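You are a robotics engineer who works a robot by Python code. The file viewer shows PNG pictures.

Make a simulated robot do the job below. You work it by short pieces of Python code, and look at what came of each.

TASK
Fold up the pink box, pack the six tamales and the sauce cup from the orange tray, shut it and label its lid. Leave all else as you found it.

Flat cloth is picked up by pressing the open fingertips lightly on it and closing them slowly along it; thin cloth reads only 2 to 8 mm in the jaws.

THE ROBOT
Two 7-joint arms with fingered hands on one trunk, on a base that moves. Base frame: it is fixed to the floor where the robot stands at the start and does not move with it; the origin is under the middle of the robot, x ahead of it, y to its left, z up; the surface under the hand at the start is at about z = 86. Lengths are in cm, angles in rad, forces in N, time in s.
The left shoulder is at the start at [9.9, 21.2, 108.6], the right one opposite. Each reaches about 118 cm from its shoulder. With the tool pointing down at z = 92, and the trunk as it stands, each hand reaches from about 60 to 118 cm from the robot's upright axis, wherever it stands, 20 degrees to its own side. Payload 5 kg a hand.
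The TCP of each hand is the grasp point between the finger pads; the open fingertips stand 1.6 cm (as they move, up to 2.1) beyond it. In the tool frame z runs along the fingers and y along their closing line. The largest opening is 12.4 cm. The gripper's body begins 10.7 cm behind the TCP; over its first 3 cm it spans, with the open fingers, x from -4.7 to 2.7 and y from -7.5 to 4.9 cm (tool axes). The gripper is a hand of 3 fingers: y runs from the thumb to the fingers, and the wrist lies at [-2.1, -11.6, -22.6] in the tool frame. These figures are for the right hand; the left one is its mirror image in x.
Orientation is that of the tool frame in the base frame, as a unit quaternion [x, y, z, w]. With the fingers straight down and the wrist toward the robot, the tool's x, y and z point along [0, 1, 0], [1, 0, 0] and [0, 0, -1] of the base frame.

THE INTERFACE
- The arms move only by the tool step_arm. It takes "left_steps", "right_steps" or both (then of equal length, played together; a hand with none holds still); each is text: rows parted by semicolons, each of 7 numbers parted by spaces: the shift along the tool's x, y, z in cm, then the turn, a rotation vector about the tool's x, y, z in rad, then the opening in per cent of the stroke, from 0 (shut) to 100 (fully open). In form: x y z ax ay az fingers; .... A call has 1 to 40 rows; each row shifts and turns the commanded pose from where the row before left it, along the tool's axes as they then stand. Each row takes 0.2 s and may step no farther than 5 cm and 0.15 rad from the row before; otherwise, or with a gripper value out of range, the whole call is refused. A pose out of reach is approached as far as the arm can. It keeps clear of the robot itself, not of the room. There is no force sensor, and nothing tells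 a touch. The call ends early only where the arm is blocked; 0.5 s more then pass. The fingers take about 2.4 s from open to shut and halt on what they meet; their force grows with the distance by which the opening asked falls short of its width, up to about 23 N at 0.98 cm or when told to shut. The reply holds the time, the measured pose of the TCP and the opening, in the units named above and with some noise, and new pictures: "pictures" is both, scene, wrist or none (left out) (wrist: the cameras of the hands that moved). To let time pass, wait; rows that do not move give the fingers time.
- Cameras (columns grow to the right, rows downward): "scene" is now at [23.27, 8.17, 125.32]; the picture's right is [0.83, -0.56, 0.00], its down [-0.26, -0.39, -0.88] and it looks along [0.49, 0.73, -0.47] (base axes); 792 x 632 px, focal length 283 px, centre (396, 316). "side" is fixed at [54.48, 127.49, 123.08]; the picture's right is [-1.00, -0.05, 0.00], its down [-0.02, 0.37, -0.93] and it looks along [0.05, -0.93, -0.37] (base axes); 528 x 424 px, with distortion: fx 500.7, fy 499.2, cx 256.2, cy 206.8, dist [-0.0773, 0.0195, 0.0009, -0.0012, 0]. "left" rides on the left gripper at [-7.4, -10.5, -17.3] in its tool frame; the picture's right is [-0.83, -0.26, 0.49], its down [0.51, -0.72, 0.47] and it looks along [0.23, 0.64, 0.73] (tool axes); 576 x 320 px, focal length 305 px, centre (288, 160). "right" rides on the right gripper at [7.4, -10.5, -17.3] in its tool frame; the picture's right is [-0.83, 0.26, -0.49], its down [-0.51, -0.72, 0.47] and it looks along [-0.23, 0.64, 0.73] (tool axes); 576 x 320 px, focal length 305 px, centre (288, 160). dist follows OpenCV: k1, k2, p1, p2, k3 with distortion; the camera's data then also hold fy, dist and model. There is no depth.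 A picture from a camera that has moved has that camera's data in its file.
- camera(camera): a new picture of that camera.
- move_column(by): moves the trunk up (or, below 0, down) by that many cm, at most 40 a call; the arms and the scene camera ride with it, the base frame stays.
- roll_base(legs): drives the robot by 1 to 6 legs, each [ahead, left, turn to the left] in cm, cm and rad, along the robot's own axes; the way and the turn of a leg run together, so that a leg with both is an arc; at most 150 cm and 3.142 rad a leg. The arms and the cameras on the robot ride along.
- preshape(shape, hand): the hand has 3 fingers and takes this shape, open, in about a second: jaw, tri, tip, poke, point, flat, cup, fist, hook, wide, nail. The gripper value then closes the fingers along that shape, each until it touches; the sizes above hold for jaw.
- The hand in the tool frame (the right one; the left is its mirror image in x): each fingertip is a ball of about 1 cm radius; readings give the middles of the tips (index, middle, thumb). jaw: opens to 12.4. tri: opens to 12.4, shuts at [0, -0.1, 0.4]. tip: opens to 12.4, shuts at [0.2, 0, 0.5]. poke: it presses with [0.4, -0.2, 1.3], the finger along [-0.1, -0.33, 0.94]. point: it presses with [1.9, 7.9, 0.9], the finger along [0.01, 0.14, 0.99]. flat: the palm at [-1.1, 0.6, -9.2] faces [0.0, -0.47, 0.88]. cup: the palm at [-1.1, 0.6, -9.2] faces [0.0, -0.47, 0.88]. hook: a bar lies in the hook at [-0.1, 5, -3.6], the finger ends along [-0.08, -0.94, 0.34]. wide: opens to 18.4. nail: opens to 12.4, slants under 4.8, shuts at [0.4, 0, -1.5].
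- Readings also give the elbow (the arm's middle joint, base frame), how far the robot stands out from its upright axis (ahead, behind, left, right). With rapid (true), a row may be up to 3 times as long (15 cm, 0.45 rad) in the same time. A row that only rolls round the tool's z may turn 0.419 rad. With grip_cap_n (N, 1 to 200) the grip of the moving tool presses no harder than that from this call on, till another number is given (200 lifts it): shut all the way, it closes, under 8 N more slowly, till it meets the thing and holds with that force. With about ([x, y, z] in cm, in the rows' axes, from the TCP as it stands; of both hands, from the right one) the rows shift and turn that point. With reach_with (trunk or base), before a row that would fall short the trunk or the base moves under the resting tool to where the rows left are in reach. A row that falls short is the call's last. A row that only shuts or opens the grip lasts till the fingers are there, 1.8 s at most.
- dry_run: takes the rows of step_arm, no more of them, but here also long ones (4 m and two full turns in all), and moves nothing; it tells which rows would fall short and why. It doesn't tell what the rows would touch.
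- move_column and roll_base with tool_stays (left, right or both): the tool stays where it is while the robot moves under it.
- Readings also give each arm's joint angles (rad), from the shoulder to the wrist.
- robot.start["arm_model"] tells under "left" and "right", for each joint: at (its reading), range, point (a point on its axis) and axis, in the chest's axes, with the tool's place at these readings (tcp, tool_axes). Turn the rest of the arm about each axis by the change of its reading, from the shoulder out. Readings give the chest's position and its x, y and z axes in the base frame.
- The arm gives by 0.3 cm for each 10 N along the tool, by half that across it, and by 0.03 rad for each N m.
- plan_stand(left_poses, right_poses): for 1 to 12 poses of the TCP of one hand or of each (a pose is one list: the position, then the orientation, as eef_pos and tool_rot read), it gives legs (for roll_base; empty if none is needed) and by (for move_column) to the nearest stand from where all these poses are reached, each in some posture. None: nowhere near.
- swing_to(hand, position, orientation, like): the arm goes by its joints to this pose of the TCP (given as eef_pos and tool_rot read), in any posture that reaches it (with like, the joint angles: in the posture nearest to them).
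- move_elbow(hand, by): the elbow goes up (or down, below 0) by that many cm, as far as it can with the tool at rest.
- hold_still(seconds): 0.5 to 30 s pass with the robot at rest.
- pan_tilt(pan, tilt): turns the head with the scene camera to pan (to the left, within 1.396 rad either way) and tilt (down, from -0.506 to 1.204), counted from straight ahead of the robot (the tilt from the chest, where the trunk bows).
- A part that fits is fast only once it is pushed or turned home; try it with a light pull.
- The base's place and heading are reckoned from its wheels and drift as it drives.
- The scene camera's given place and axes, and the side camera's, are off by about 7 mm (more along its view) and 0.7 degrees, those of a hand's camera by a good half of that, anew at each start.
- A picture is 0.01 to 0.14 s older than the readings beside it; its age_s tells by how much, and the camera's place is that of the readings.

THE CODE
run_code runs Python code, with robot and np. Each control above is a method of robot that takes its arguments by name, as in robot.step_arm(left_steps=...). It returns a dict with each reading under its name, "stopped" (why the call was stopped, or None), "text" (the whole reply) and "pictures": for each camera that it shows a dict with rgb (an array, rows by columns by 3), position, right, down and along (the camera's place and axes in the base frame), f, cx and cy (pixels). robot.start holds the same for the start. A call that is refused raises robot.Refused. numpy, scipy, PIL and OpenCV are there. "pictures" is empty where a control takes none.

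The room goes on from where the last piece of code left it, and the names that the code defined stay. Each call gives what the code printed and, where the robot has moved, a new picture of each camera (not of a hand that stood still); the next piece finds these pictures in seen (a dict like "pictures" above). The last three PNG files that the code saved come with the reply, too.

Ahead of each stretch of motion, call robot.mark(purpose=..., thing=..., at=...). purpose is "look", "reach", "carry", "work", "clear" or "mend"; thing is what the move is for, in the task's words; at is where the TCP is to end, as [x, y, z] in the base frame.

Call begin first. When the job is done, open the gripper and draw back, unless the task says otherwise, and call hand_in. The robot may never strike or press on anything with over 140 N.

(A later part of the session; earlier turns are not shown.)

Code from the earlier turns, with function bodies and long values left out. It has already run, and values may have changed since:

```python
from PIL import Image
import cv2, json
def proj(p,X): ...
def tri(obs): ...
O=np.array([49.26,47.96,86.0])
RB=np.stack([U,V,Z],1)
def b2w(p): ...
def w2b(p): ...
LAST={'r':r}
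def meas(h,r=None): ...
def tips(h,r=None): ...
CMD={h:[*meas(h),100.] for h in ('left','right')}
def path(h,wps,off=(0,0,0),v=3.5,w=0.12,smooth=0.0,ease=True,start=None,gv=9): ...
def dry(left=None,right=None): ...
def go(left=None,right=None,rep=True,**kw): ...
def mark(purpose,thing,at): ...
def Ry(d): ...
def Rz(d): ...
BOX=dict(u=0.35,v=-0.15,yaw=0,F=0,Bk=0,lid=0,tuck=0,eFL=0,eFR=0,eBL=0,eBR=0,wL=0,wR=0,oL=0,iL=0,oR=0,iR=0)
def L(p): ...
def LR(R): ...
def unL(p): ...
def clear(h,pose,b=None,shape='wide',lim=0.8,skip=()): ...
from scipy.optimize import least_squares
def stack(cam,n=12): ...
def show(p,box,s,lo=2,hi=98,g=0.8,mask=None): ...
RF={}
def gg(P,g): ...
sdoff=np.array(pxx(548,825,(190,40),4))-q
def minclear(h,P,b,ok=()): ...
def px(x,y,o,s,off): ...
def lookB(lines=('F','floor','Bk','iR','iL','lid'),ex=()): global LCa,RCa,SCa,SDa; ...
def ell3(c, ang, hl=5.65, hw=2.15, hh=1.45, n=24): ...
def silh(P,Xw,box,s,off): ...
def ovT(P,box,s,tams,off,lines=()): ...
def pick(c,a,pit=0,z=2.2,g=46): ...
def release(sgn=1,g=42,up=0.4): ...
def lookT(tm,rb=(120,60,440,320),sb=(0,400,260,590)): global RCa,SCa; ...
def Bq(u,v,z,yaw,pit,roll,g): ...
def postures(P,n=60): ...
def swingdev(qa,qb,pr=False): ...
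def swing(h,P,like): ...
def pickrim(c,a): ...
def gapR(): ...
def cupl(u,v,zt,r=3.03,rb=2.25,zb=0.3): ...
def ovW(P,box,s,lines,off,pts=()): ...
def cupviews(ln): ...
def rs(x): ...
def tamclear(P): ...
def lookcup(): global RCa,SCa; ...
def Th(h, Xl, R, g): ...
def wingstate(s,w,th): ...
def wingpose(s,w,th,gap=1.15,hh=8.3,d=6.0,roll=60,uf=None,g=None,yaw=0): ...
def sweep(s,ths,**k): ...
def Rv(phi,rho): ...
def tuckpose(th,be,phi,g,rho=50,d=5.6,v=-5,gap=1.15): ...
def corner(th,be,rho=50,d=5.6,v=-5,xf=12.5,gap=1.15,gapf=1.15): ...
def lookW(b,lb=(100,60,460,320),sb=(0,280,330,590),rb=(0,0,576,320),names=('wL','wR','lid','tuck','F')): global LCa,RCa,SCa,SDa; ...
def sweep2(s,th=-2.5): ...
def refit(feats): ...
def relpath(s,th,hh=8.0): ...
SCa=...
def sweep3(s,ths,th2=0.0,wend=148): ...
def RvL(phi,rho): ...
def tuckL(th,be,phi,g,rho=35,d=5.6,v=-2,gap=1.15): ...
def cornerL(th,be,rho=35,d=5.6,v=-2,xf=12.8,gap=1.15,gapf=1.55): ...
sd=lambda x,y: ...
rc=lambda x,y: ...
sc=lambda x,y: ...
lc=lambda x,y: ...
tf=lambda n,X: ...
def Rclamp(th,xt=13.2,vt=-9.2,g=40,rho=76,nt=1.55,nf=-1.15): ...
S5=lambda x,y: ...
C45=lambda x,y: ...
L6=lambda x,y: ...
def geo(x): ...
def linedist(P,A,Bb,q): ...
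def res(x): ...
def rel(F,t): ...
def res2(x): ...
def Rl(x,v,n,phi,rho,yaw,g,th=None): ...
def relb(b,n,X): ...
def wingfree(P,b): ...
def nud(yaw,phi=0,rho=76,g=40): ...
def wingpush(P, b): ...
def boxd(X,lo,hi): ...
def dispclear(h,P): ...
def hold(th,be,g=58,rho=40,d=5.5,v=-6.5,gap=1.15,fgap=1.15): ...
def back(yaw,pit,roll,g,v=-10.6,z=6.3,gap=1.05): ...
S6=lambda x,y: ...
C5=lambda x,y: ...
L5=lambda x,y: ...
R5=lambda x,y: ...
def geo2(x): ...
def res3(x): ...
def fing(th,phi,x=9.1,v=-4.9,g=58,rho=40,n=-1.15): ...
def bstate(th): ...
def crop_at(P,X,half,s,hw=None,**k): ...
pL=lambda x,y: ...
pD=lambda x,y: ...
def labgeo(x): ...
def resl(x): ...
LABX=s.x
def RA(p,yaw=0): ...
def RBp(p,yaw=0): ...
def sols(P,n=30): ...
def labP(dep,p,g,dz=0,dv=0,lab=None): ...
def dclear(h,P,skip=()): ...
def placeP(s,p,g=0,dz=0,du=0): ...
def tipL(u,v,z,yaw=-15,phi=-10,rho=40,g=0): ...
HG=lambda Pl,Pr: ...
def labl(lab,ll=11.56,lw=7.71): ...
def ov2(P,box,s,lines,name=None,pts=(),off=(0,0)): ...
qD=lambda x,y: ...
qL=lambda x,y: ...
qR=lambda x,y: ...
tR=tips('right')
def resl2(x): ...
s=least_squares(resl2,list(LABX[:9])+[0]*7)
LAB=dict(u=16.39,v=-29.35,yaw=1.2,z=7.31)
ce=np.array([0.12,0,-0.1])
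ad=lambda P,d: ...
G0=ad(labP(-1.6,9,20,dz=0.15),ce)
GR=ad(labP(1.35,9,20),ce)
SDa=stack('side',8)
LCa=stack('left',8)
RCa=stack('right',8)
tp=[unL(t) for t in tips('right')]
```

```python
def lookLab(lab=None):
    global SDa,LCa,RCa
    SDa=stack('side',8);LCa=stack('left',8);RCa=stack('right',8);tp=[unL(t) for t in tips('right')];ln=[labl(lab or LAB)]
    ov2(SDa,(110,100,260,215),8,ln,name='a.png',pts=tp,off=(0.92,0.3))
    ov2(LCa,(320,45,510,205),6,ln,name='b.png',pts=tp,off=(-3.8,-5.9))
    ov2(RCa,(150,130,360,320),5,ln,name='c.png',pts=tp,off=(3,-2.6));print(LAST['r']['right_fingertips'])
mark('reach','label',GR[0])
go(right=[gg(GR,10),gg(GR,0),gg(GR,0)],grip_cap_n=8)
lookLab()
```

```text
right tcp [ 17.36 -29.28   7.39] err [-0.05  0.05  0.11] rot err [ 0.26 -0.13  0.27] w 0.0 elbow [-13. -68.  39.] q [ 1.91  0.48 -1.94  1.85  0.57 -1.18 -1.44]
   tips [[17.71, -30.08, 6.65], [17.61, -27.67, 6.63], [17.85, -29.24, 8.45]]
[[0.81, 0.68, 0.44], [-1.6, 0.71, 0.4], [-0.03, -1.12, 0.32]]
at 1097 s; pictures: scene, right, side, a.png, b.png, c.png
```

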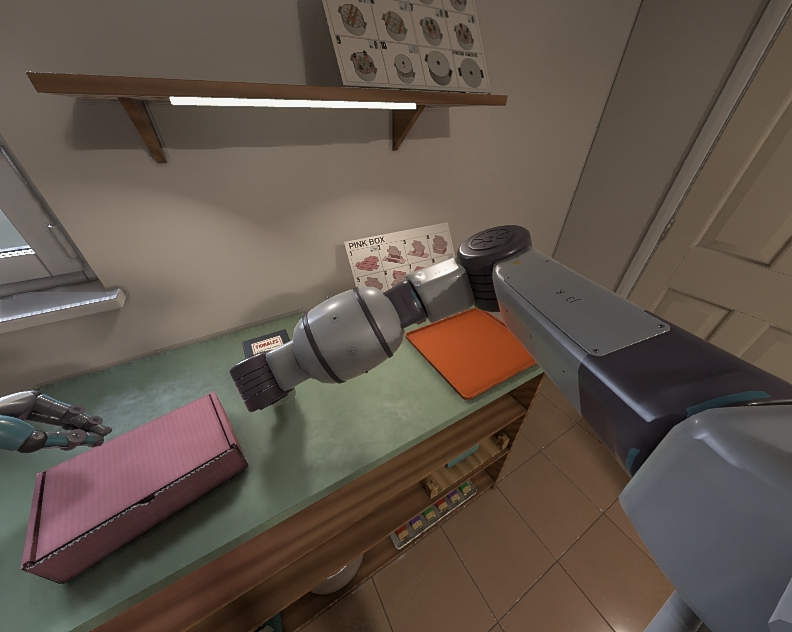

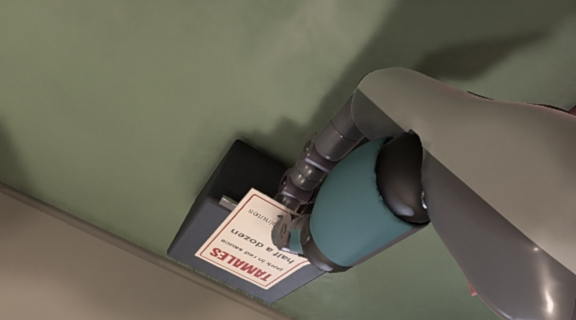

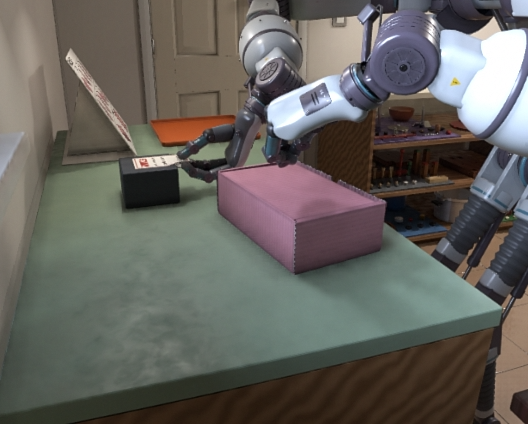

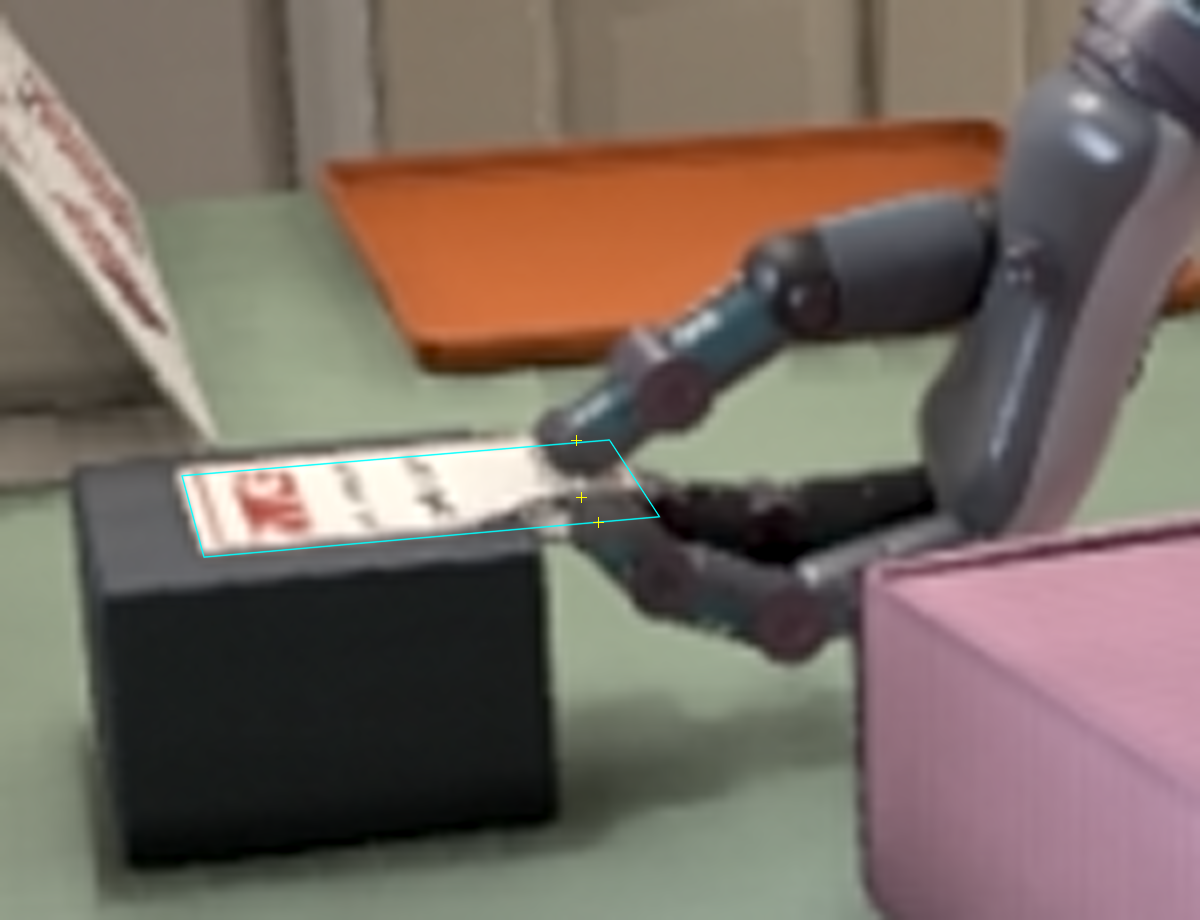

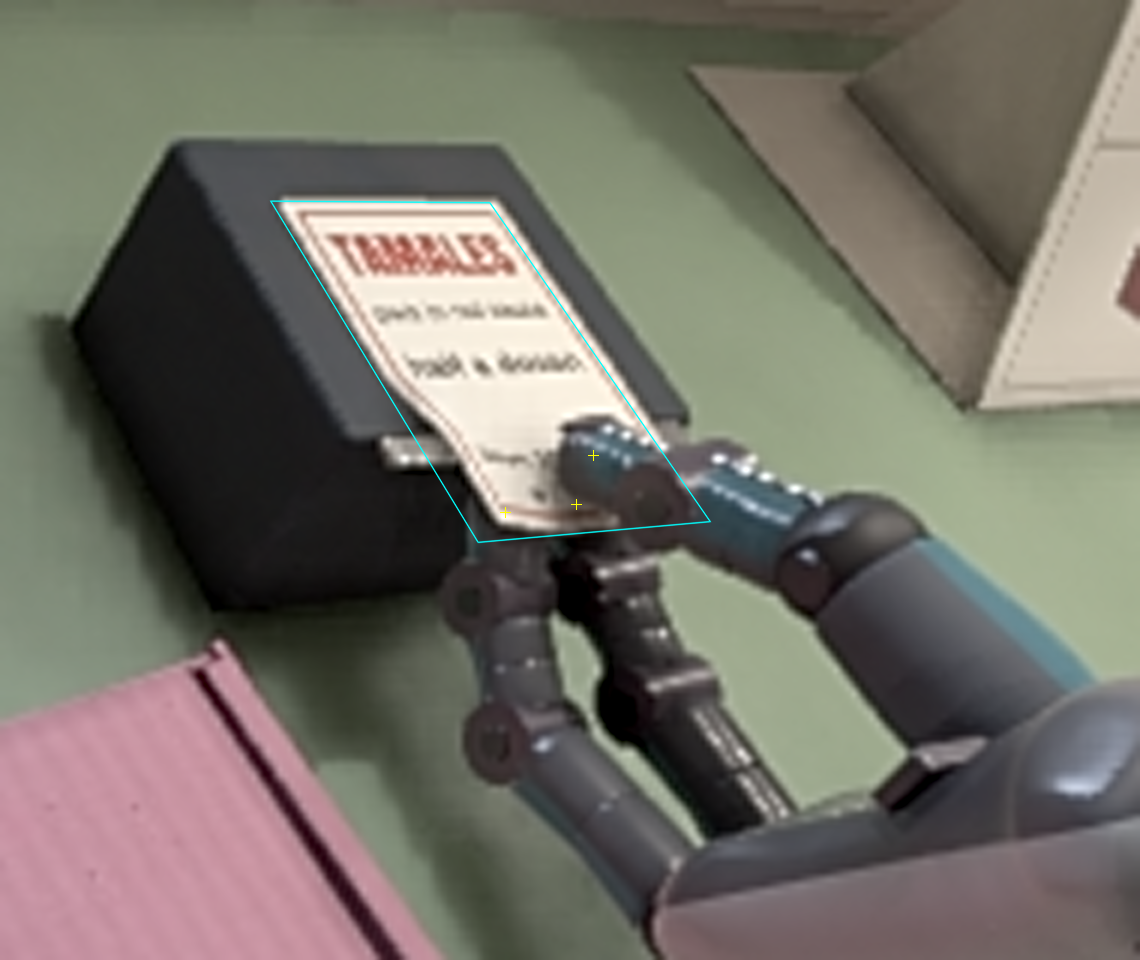

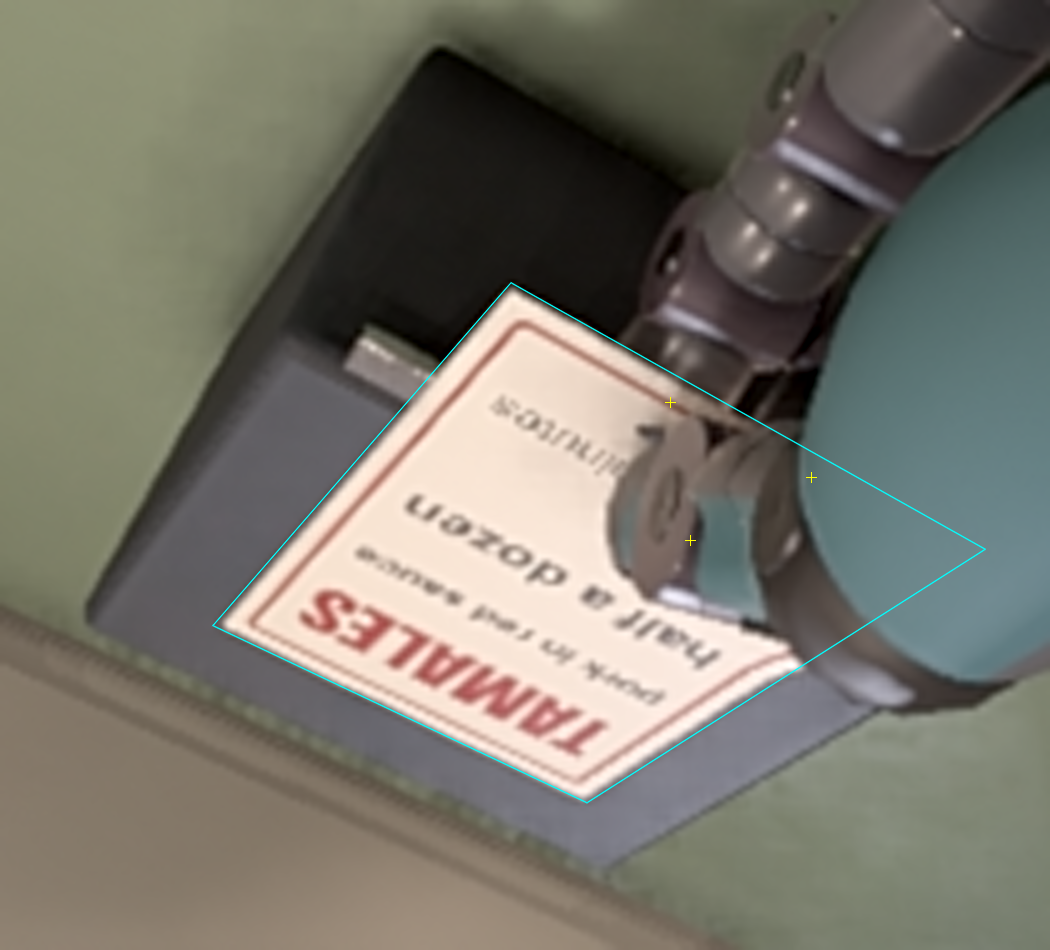

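```python
peel=lambda du,dz,p:ad(labP(1.35+du,p,0,dz=dz),ce)
PK=[peel(0.15,1.3,18),peel(0.7,3.0,28),peel(1.5,5.0,33),peel(2.3,7.0,34),peel(2.2,9.5,32)]
pk=path('right',PK[:2],v=0.6,w=0.07)
print([dclear('right',P,('label',)) for P in pk])
mark('work','label, peeling it off the dispenser',PK[1][0])
go(right=pk)
lookLab()
```

```text
[(0.33, 'f0-bar'), (0.21, 'f0-bar'), (0.19, 'f0-bar'), (0.22, 'f0-bar'), (0.38, 'f0-bar'), (0.69, 'f0-bar'), (0.97, 'f0-bar'), (1.11, 'f0-bar')]
right tcp [ 17.93 -29.29  10.46] err [-0.23  0.03  0.04] rot err [ 0.51 -0.16 -0.11] w 0.04 elbow [-13. -67.  43.] q [ 2.01  0.47 -1.86  1.74  1.11 -1.18 -1.75]
   tips [[18.06, -30.01, 9.62], [17.95, -27.6, 9.81], [18.58, -29.32, 11.18]]
[[0.73, 0.68, 0.49], [-1.68, 0.56, 0.36], [0.04, -0.94, 0.24]]
at 1099 s; pictures: scene, right, side, a.png, b.png, c.png
```

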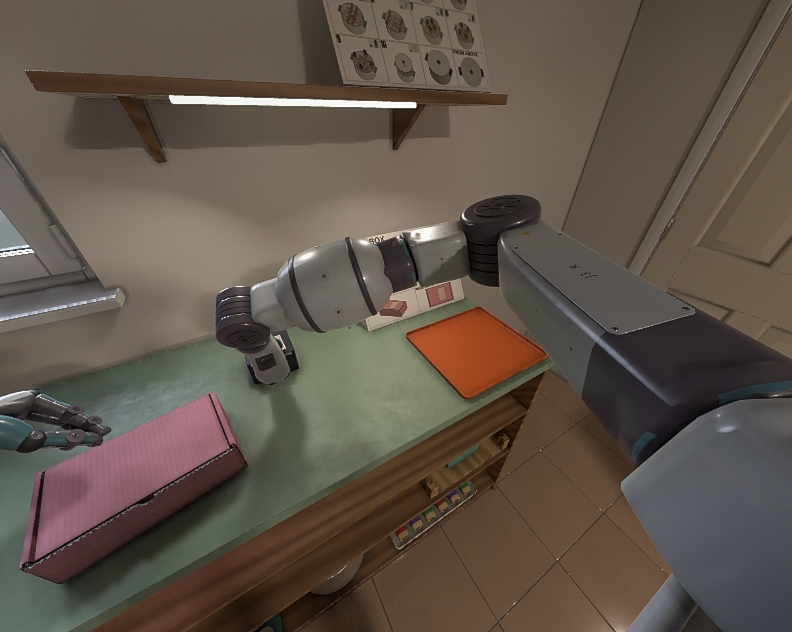

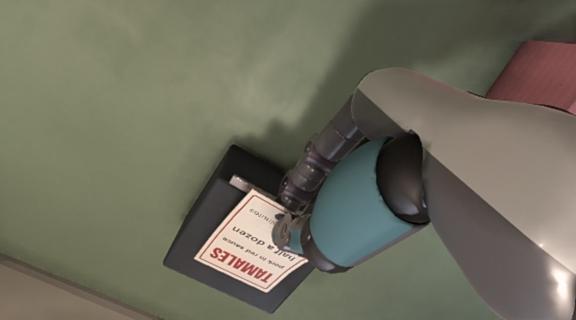

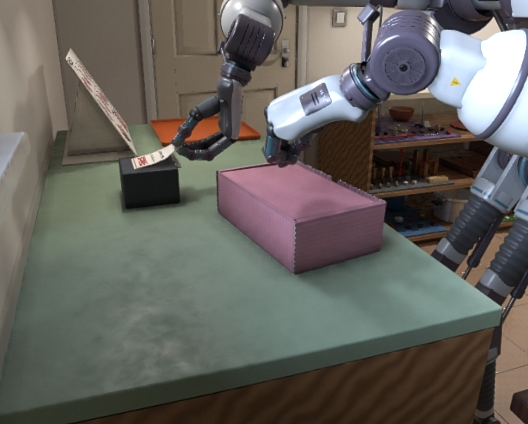

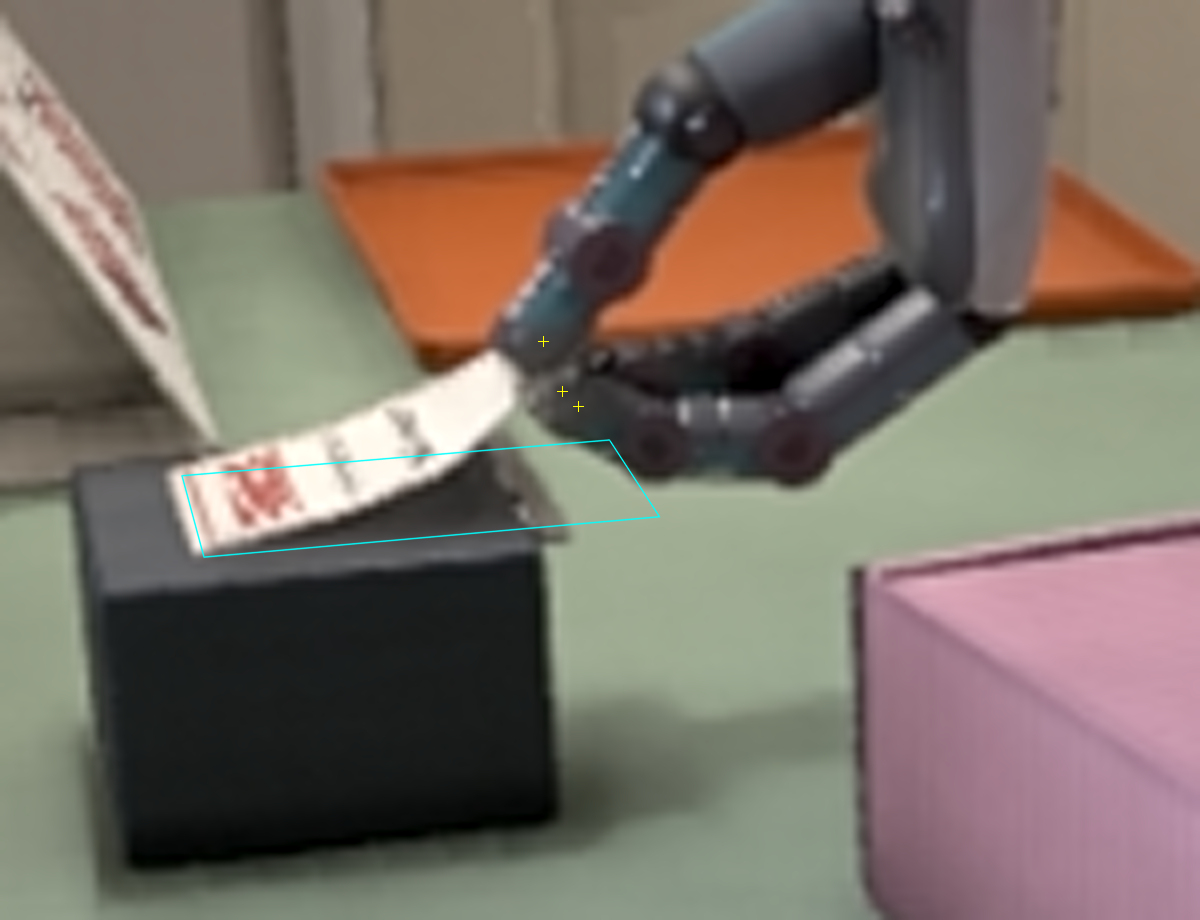

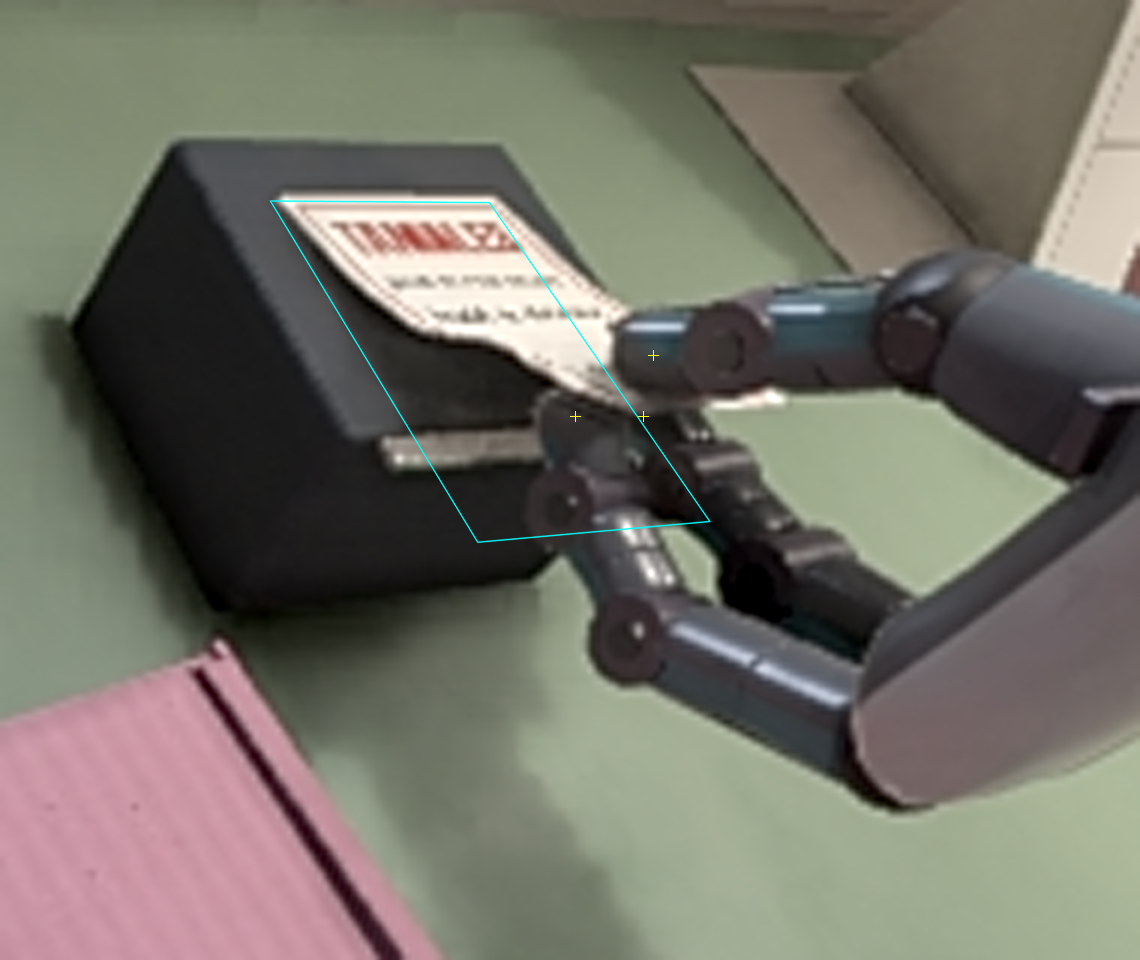

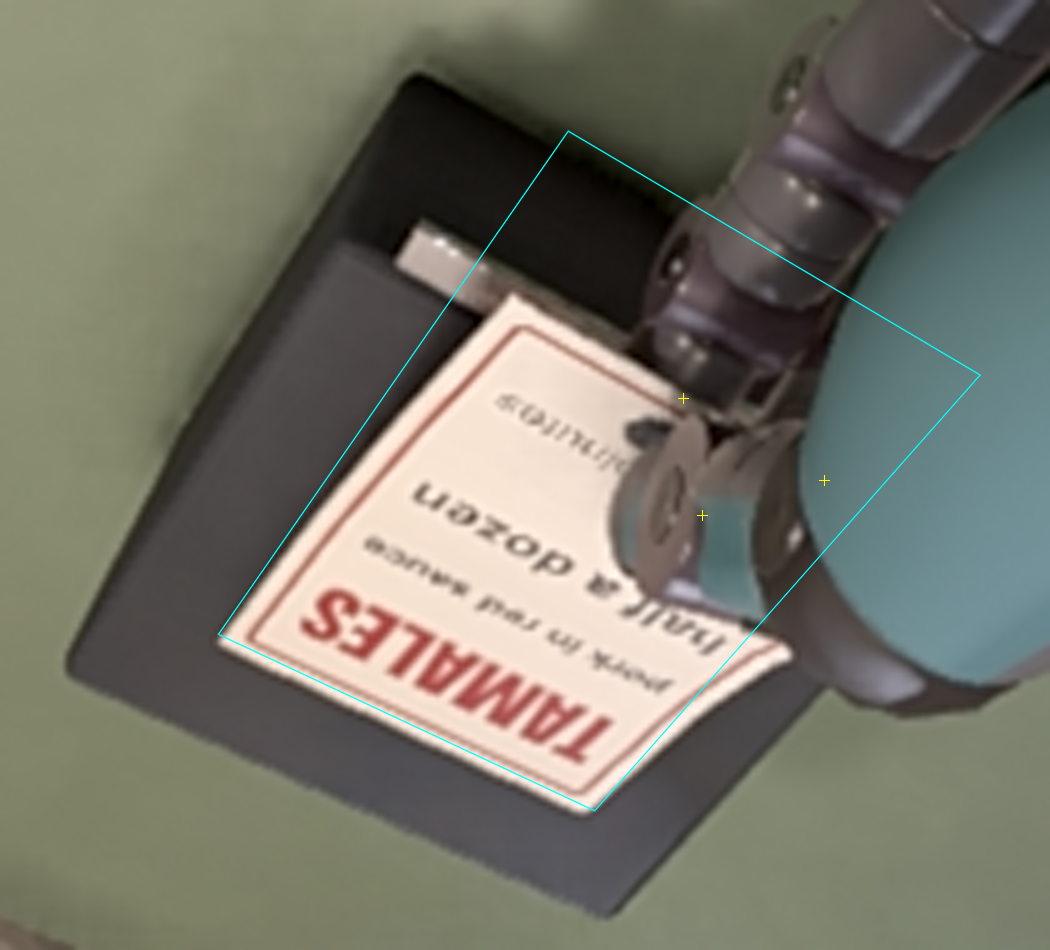

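```python
PK2=[peel(1.0,5.0,30),peel(0.6,8.0,28),peel(-1.5,10.5,26)]
mark('carry','label',PK2[-1][0])
go(right=path('right',PK2,v=1.0,w=0.07,smooth=0.5))
SDa=stack('side',8);LCa=stack('left',8);RCa=stack('right',8);tp=[unL(t) for t in tips('right')]
ov2(SDa,(110,70,260,215),7,[],name='a.png',pts=tp,off=(0.92,0.3))
ov2(LCa,(320,0,560,190),5,[],name='b.png',pts=tp,off=(-3.8,-5.9))
ov2(RCa,(150,130,360,320),5,[],name='c.png',pts=tp,off=(3,-2.6));print(LAST['r']['right_fingertips'])
```

```text
right tcp [ 15.82 -29.43  18.11] err [-0.14 -0.07  0.2 ] rot err [ 0.1  -0.09 -0.15] w 0.05 elbow [-14. -68.  48.] q [ 2.09  0.5  -1.82  1.84  1.15 -1.26 -1.72]
   tips [[15.98, -30.16, 17.28], [15.87, -27.75, 17.45], [16.45, -29.46, 18.85]]
[[0.73, 0.68, 0.49], [-1.68, 0.56, 0.36], [0.04, -0.94, 0.24]]
at 1101 s; pictures: scene, right, side, a.png, b.png, c.png
```

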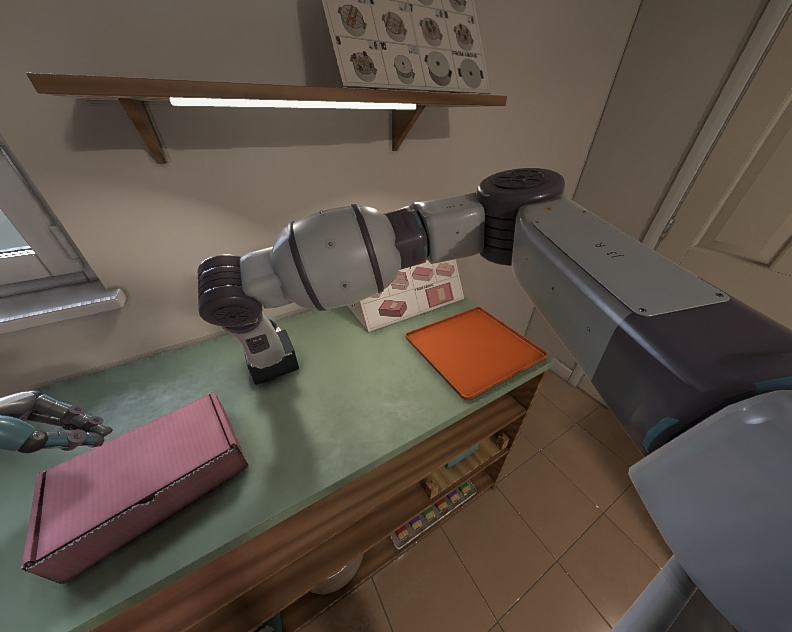

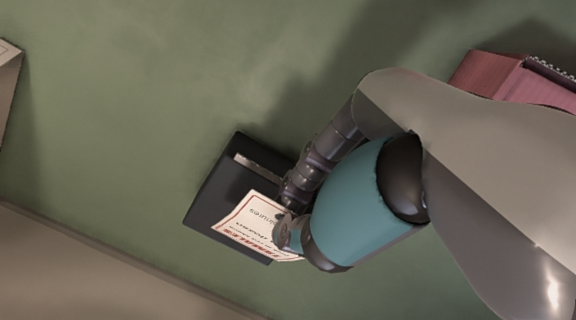

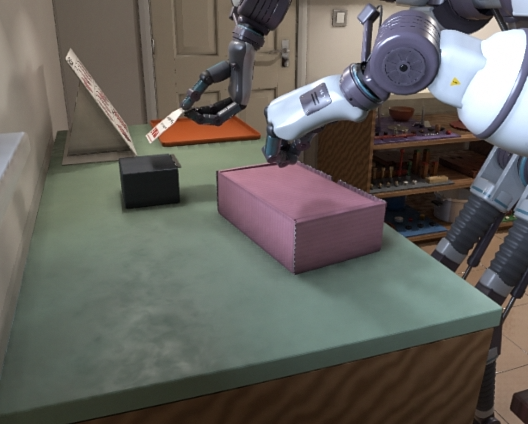

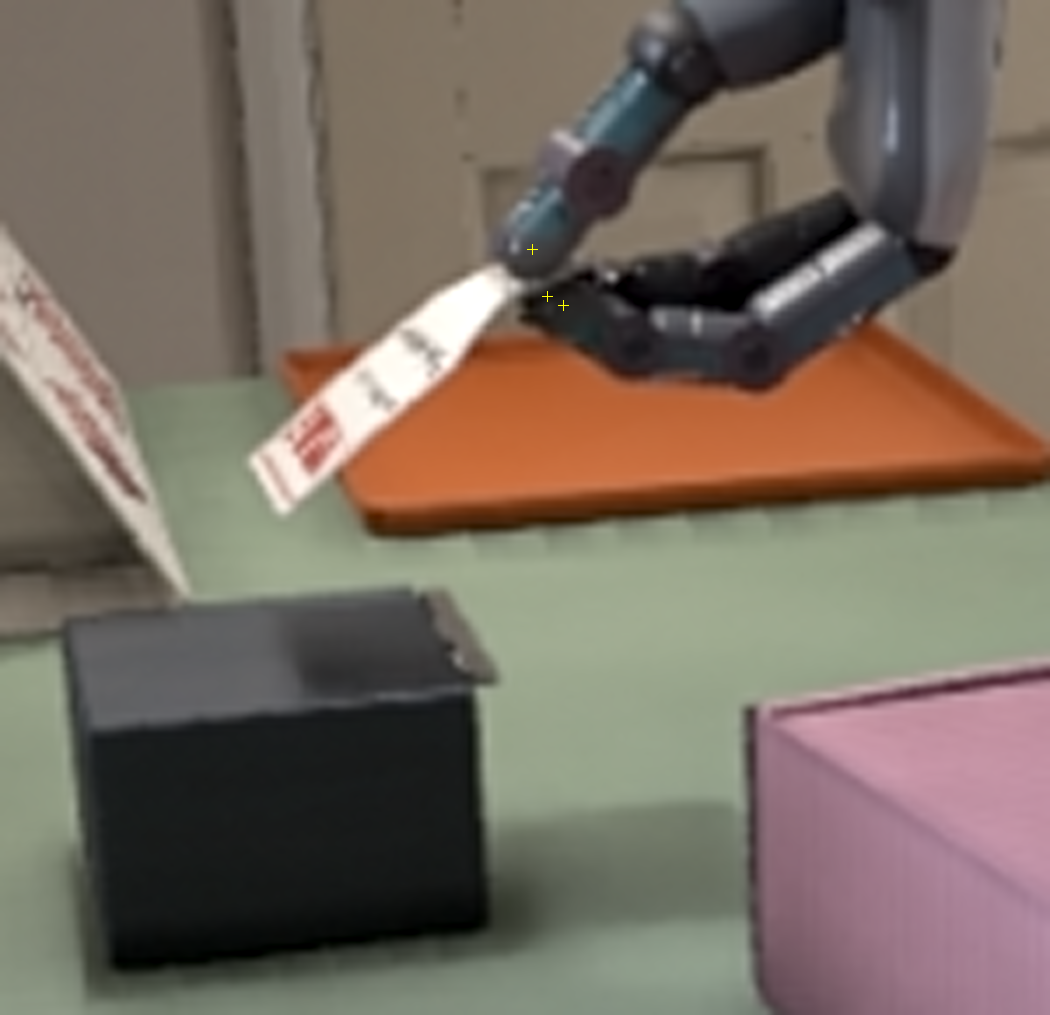

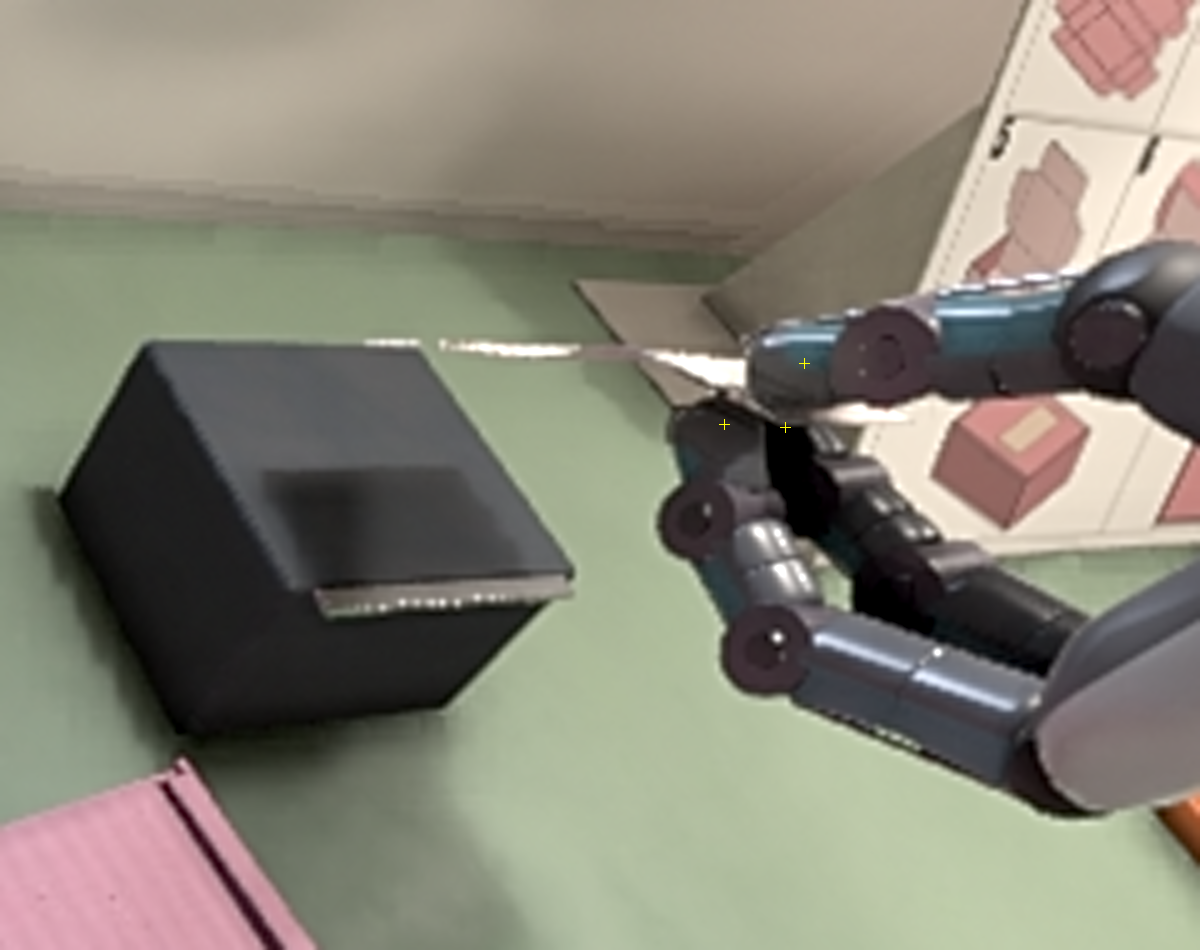

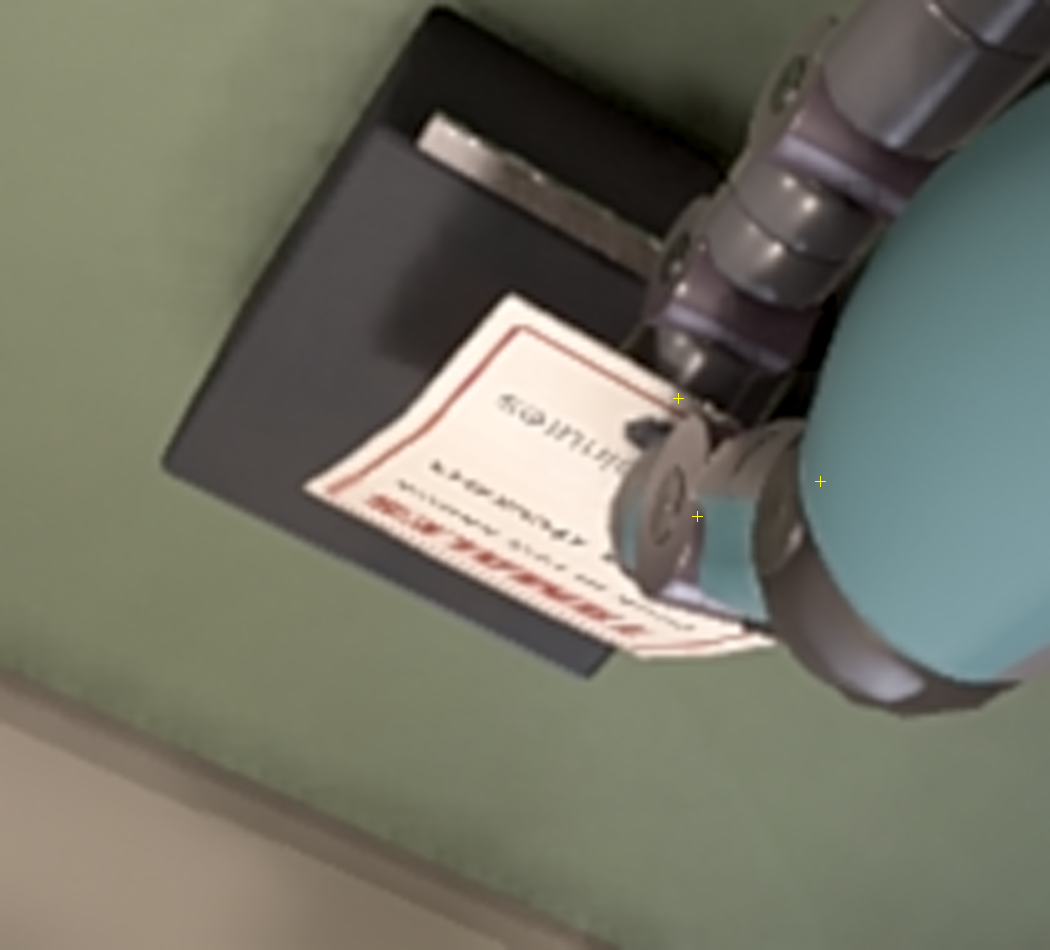

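```python
oD,oL,oR=(0.92,0.3),(-3.8,-5.9),(3,-2.6)
def tri2(obs):
    X,e=tri([(P,*q) for P,q in obs]);return w2b(X) if False else (np.array(X)-O)@RB,np.round(e,2)
FLc,e1=tri2([(SDa,px(283,517,(110,70),7,oD)),(RCa,px(645,660,(150,130),5,oR)),(LCa,px(362,342,(320,0),5,oL))])
FRc,e2=tri2([(SDa,px(248,460,(110,70),7,oD)),(RCa,px(305,488,(150,130),5,oR))])
m=meas('right');print(FLc.round(2),e1,FRc.round(2),e2,'width',np.linalg.norm(FLc-FRc).round(2))
FLt,FRt=(FLc-m[0])@m[1],(FRc-m[0])@m[1];print(FLt.round(2),FRt.round(2),((FLc+FRc)/2-m[0]).round(2))
# leaflet views
best=[]
for k,P in list(RF.items())+[('now',LCa)]:
    if not isinstance(P,dict) or 'rgb' not in P: continue
    X=b2w(np.array([33,-70,5.]));d=(X-P['position'])@np.array(P['along'])
    if d<5: continue
    q=proj(P,X);H,W=P['rgb'].shape[:2]
    if 0<q[0]<W and 0<q[1]<H: best.append((round(P['f']/d,1),k,q.round()))
best.sort(key=lambda x:-x[0]);print(best[:12])
SCa=stack('scene',12);Image.fromarray(show(SCa,(360,255,475,335),10)).save('a.png')
```

```text
[ 24.5  -25.3   12.39] [0.04 0.09 0.08] [ 24.92 -32.78  12.3 ] [0.04 0.04] width 7.49
[-3.97  1.32 10.37] [ 3.52  1.27 10.66] [ 8.89  0.4  -5.76]
[(np.float64(8.6), 'hT6', array([233.,  47.])), (np.float64(6.6), 'hT5', array([500., 153.])), (np.float64(4.5), 'e0l', array([ 0., 32.])), (np.float64(4.5), 'e1l', array([ 0., 32.])), (np.float64(4.5), 'e2l', array([ 0., 32.])), (np.float64(4.5), 'e3l', array([ 0., 32.])), (np.float64(4.4), 'n0', array([ 9., 36.])), (np.float64(4.4), 'n1', array([ 9., 33.])), (np.float64(4.4), 'n2', array([ 9., 33.])), (np.float64(4.3), 'labL', array([479., 111.])), (np.float64(4.3), 'preL', array([512.,  80.])), (np.float64(4.3), 'now', array([512.,  80.]))]
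at 1101 s; pictures: a.png
```

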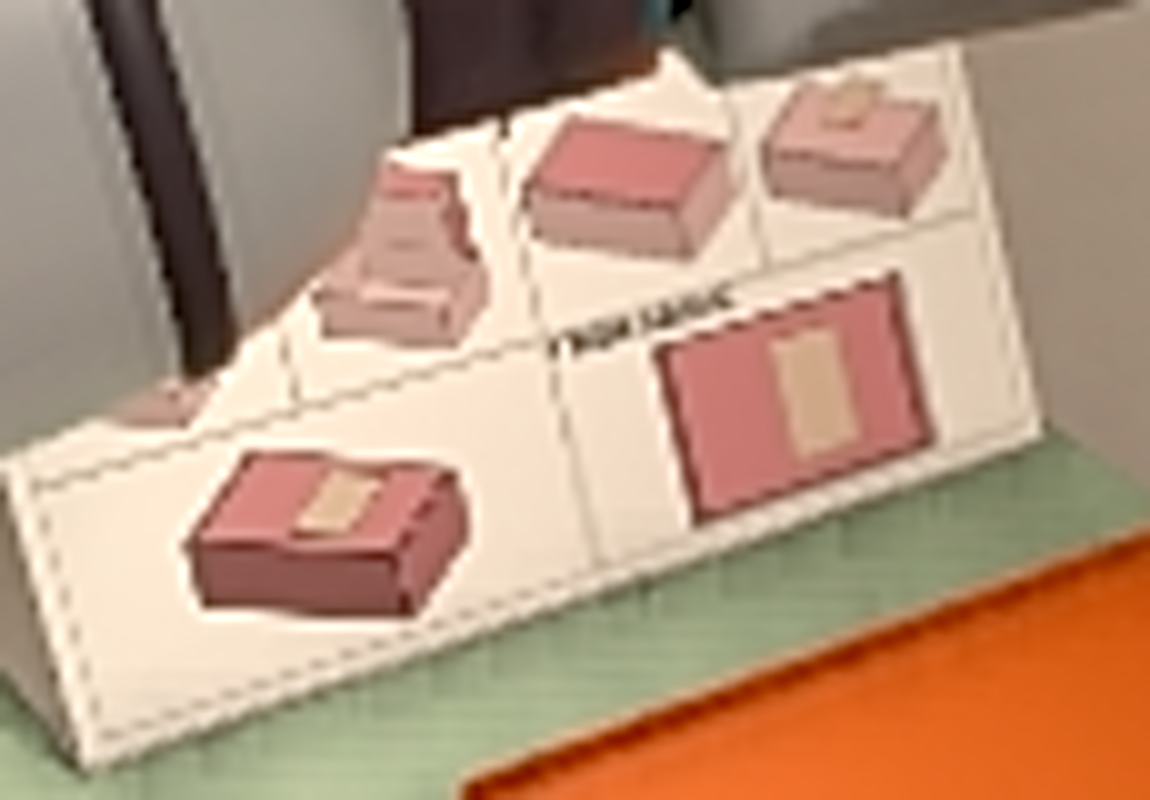

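```python
ZL=8.42;TG=np.array([5.78,-2.1])
def layP(du,dz,p,g=0,dyaw=-1.3,cor=(0,0)):
    R=LR(RBp(p,dyaw));return [L((TG[0]+cor[0]+du,TG[1]+cor[1],ZL+dz))+np.array([0.12,0,-0.12]),R,g]
HOV=layP(-8.9,5.76+1.6,26)
MID=[np.array([8.0,-20.5,18.3]),RBp(26,5),0]
pc=path('right',[MID,HOV],v=2.2,w=0.1,smooth=1.5)
farz=[(unL(P[0]+P[1]@FLt).round(1).tolist()) for P in pc];print(farz)
print([minclear('right',P,BOX)[0] for P in pc],min(HG(CMD['left'],P) for P in pc));dry(right=pc)
mark('carry','label',HOV[0])
go(right=pc)
def lookLay():
    global SDa,LCa,RCa,SCa
    SDa=stack('side',8);LCa=stack('left',8);RCa=stack('right',8);SCa=stack('scene',8);tp=[unL(t) for t in list(tips('right'))+list(tips('left'))]
    tg=[(5.78,1.7,ZL),(5.78,-5.9,ZL),(-5.78,-5.9,ZL),(-5.78,1.7,ZL),(5.78,1.7,ZL)];rim=[(8.35,13.9,8.5),(8.35,-13.9,8.5),(-8.35,-13.9,8.5),(-8.35,13.9,8.5),(8.35,13.9,8.5)]
    a=ov2(SDa,(200,110,400,240),5,[tg,rim],pts=tp,off=(3.5,0.3));c=ov2(SCa,(10,380,260,590),3.1,[tg,rim],pts=tp,off=(0.3,-1.5));n=min(len(a),len(c));Image.fromarray(np.hstack([a[:n],c[:n]])).save('a.png')
    ov2(LCa,(90,90,520,320),3,[tg,rim],name='b.png',pts=tp,off=oL)
    ov2(RCa,(60,60,440,320),3.4,[tg,rim],name='c.png',pts=tp,off=oR);print(LAST['r']['right_fingertips'],LAST['r']['left_fingertips'])
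lookLay()
```

```text
[[17.2, -24.2, 12.2], [16.4, -22.8, 12.2], [15.3, -20.9, 12.3], [14.2, -18.9, 12.4], [13.1, -17.0, 12.4], [12.1, -15.0, 12.4], [11.1, -13.0, 12.2], [10.3, -11.0, 12.0], [9.5, -8.9, 11.7], [8.8, -6.8, 11.3], [8.1, -4.7, 11.0], [7.3, -2.6, 10.6], [6.6, -0.5, 10.3], [6.1, 0.9, 10.0], [5.8, 1.6, 9.9]]
[4, 4, 4, 4, 4, 4, 4, 4, 4, 4, 4, 3.86, 3.51, 3.26, 3.14] (3.48, 'th2/f1')
right 15 every row is in reach
right fingertips at the last pose, as now bent (base frame): [[51.9, 40.9, 101.1], [50.8, 43.0, 101.1], [52.1, 41.9, 102.6]]
right tcp [ 0.05 -6.89 15.88] err [-0.01 -0.06  0.22] rot err [ 0.39 -0.27 -0.06] w 0.05 elbow [ -9. -50.  46.] q [ 2.06  0.1  -1.8   1.92  1.1  -1.38 -1.41]
   tips [[0.32, -7.58, 15.05], [-0.15, -5.21, 15.23], [0.67, -6.83, 16.62]]
[[0.73, 0.68, 0.49], [-1.68, 0.56, 0.36], [0.04, -0.94, 0.24]] [[-0.55, 0.55, 0.48], [1.63, 0.46, 0.29], [0.55, -0.3, 0.04]]
at 1105 s; pictures: scene, right, side, a.png, b.png, c.png
```

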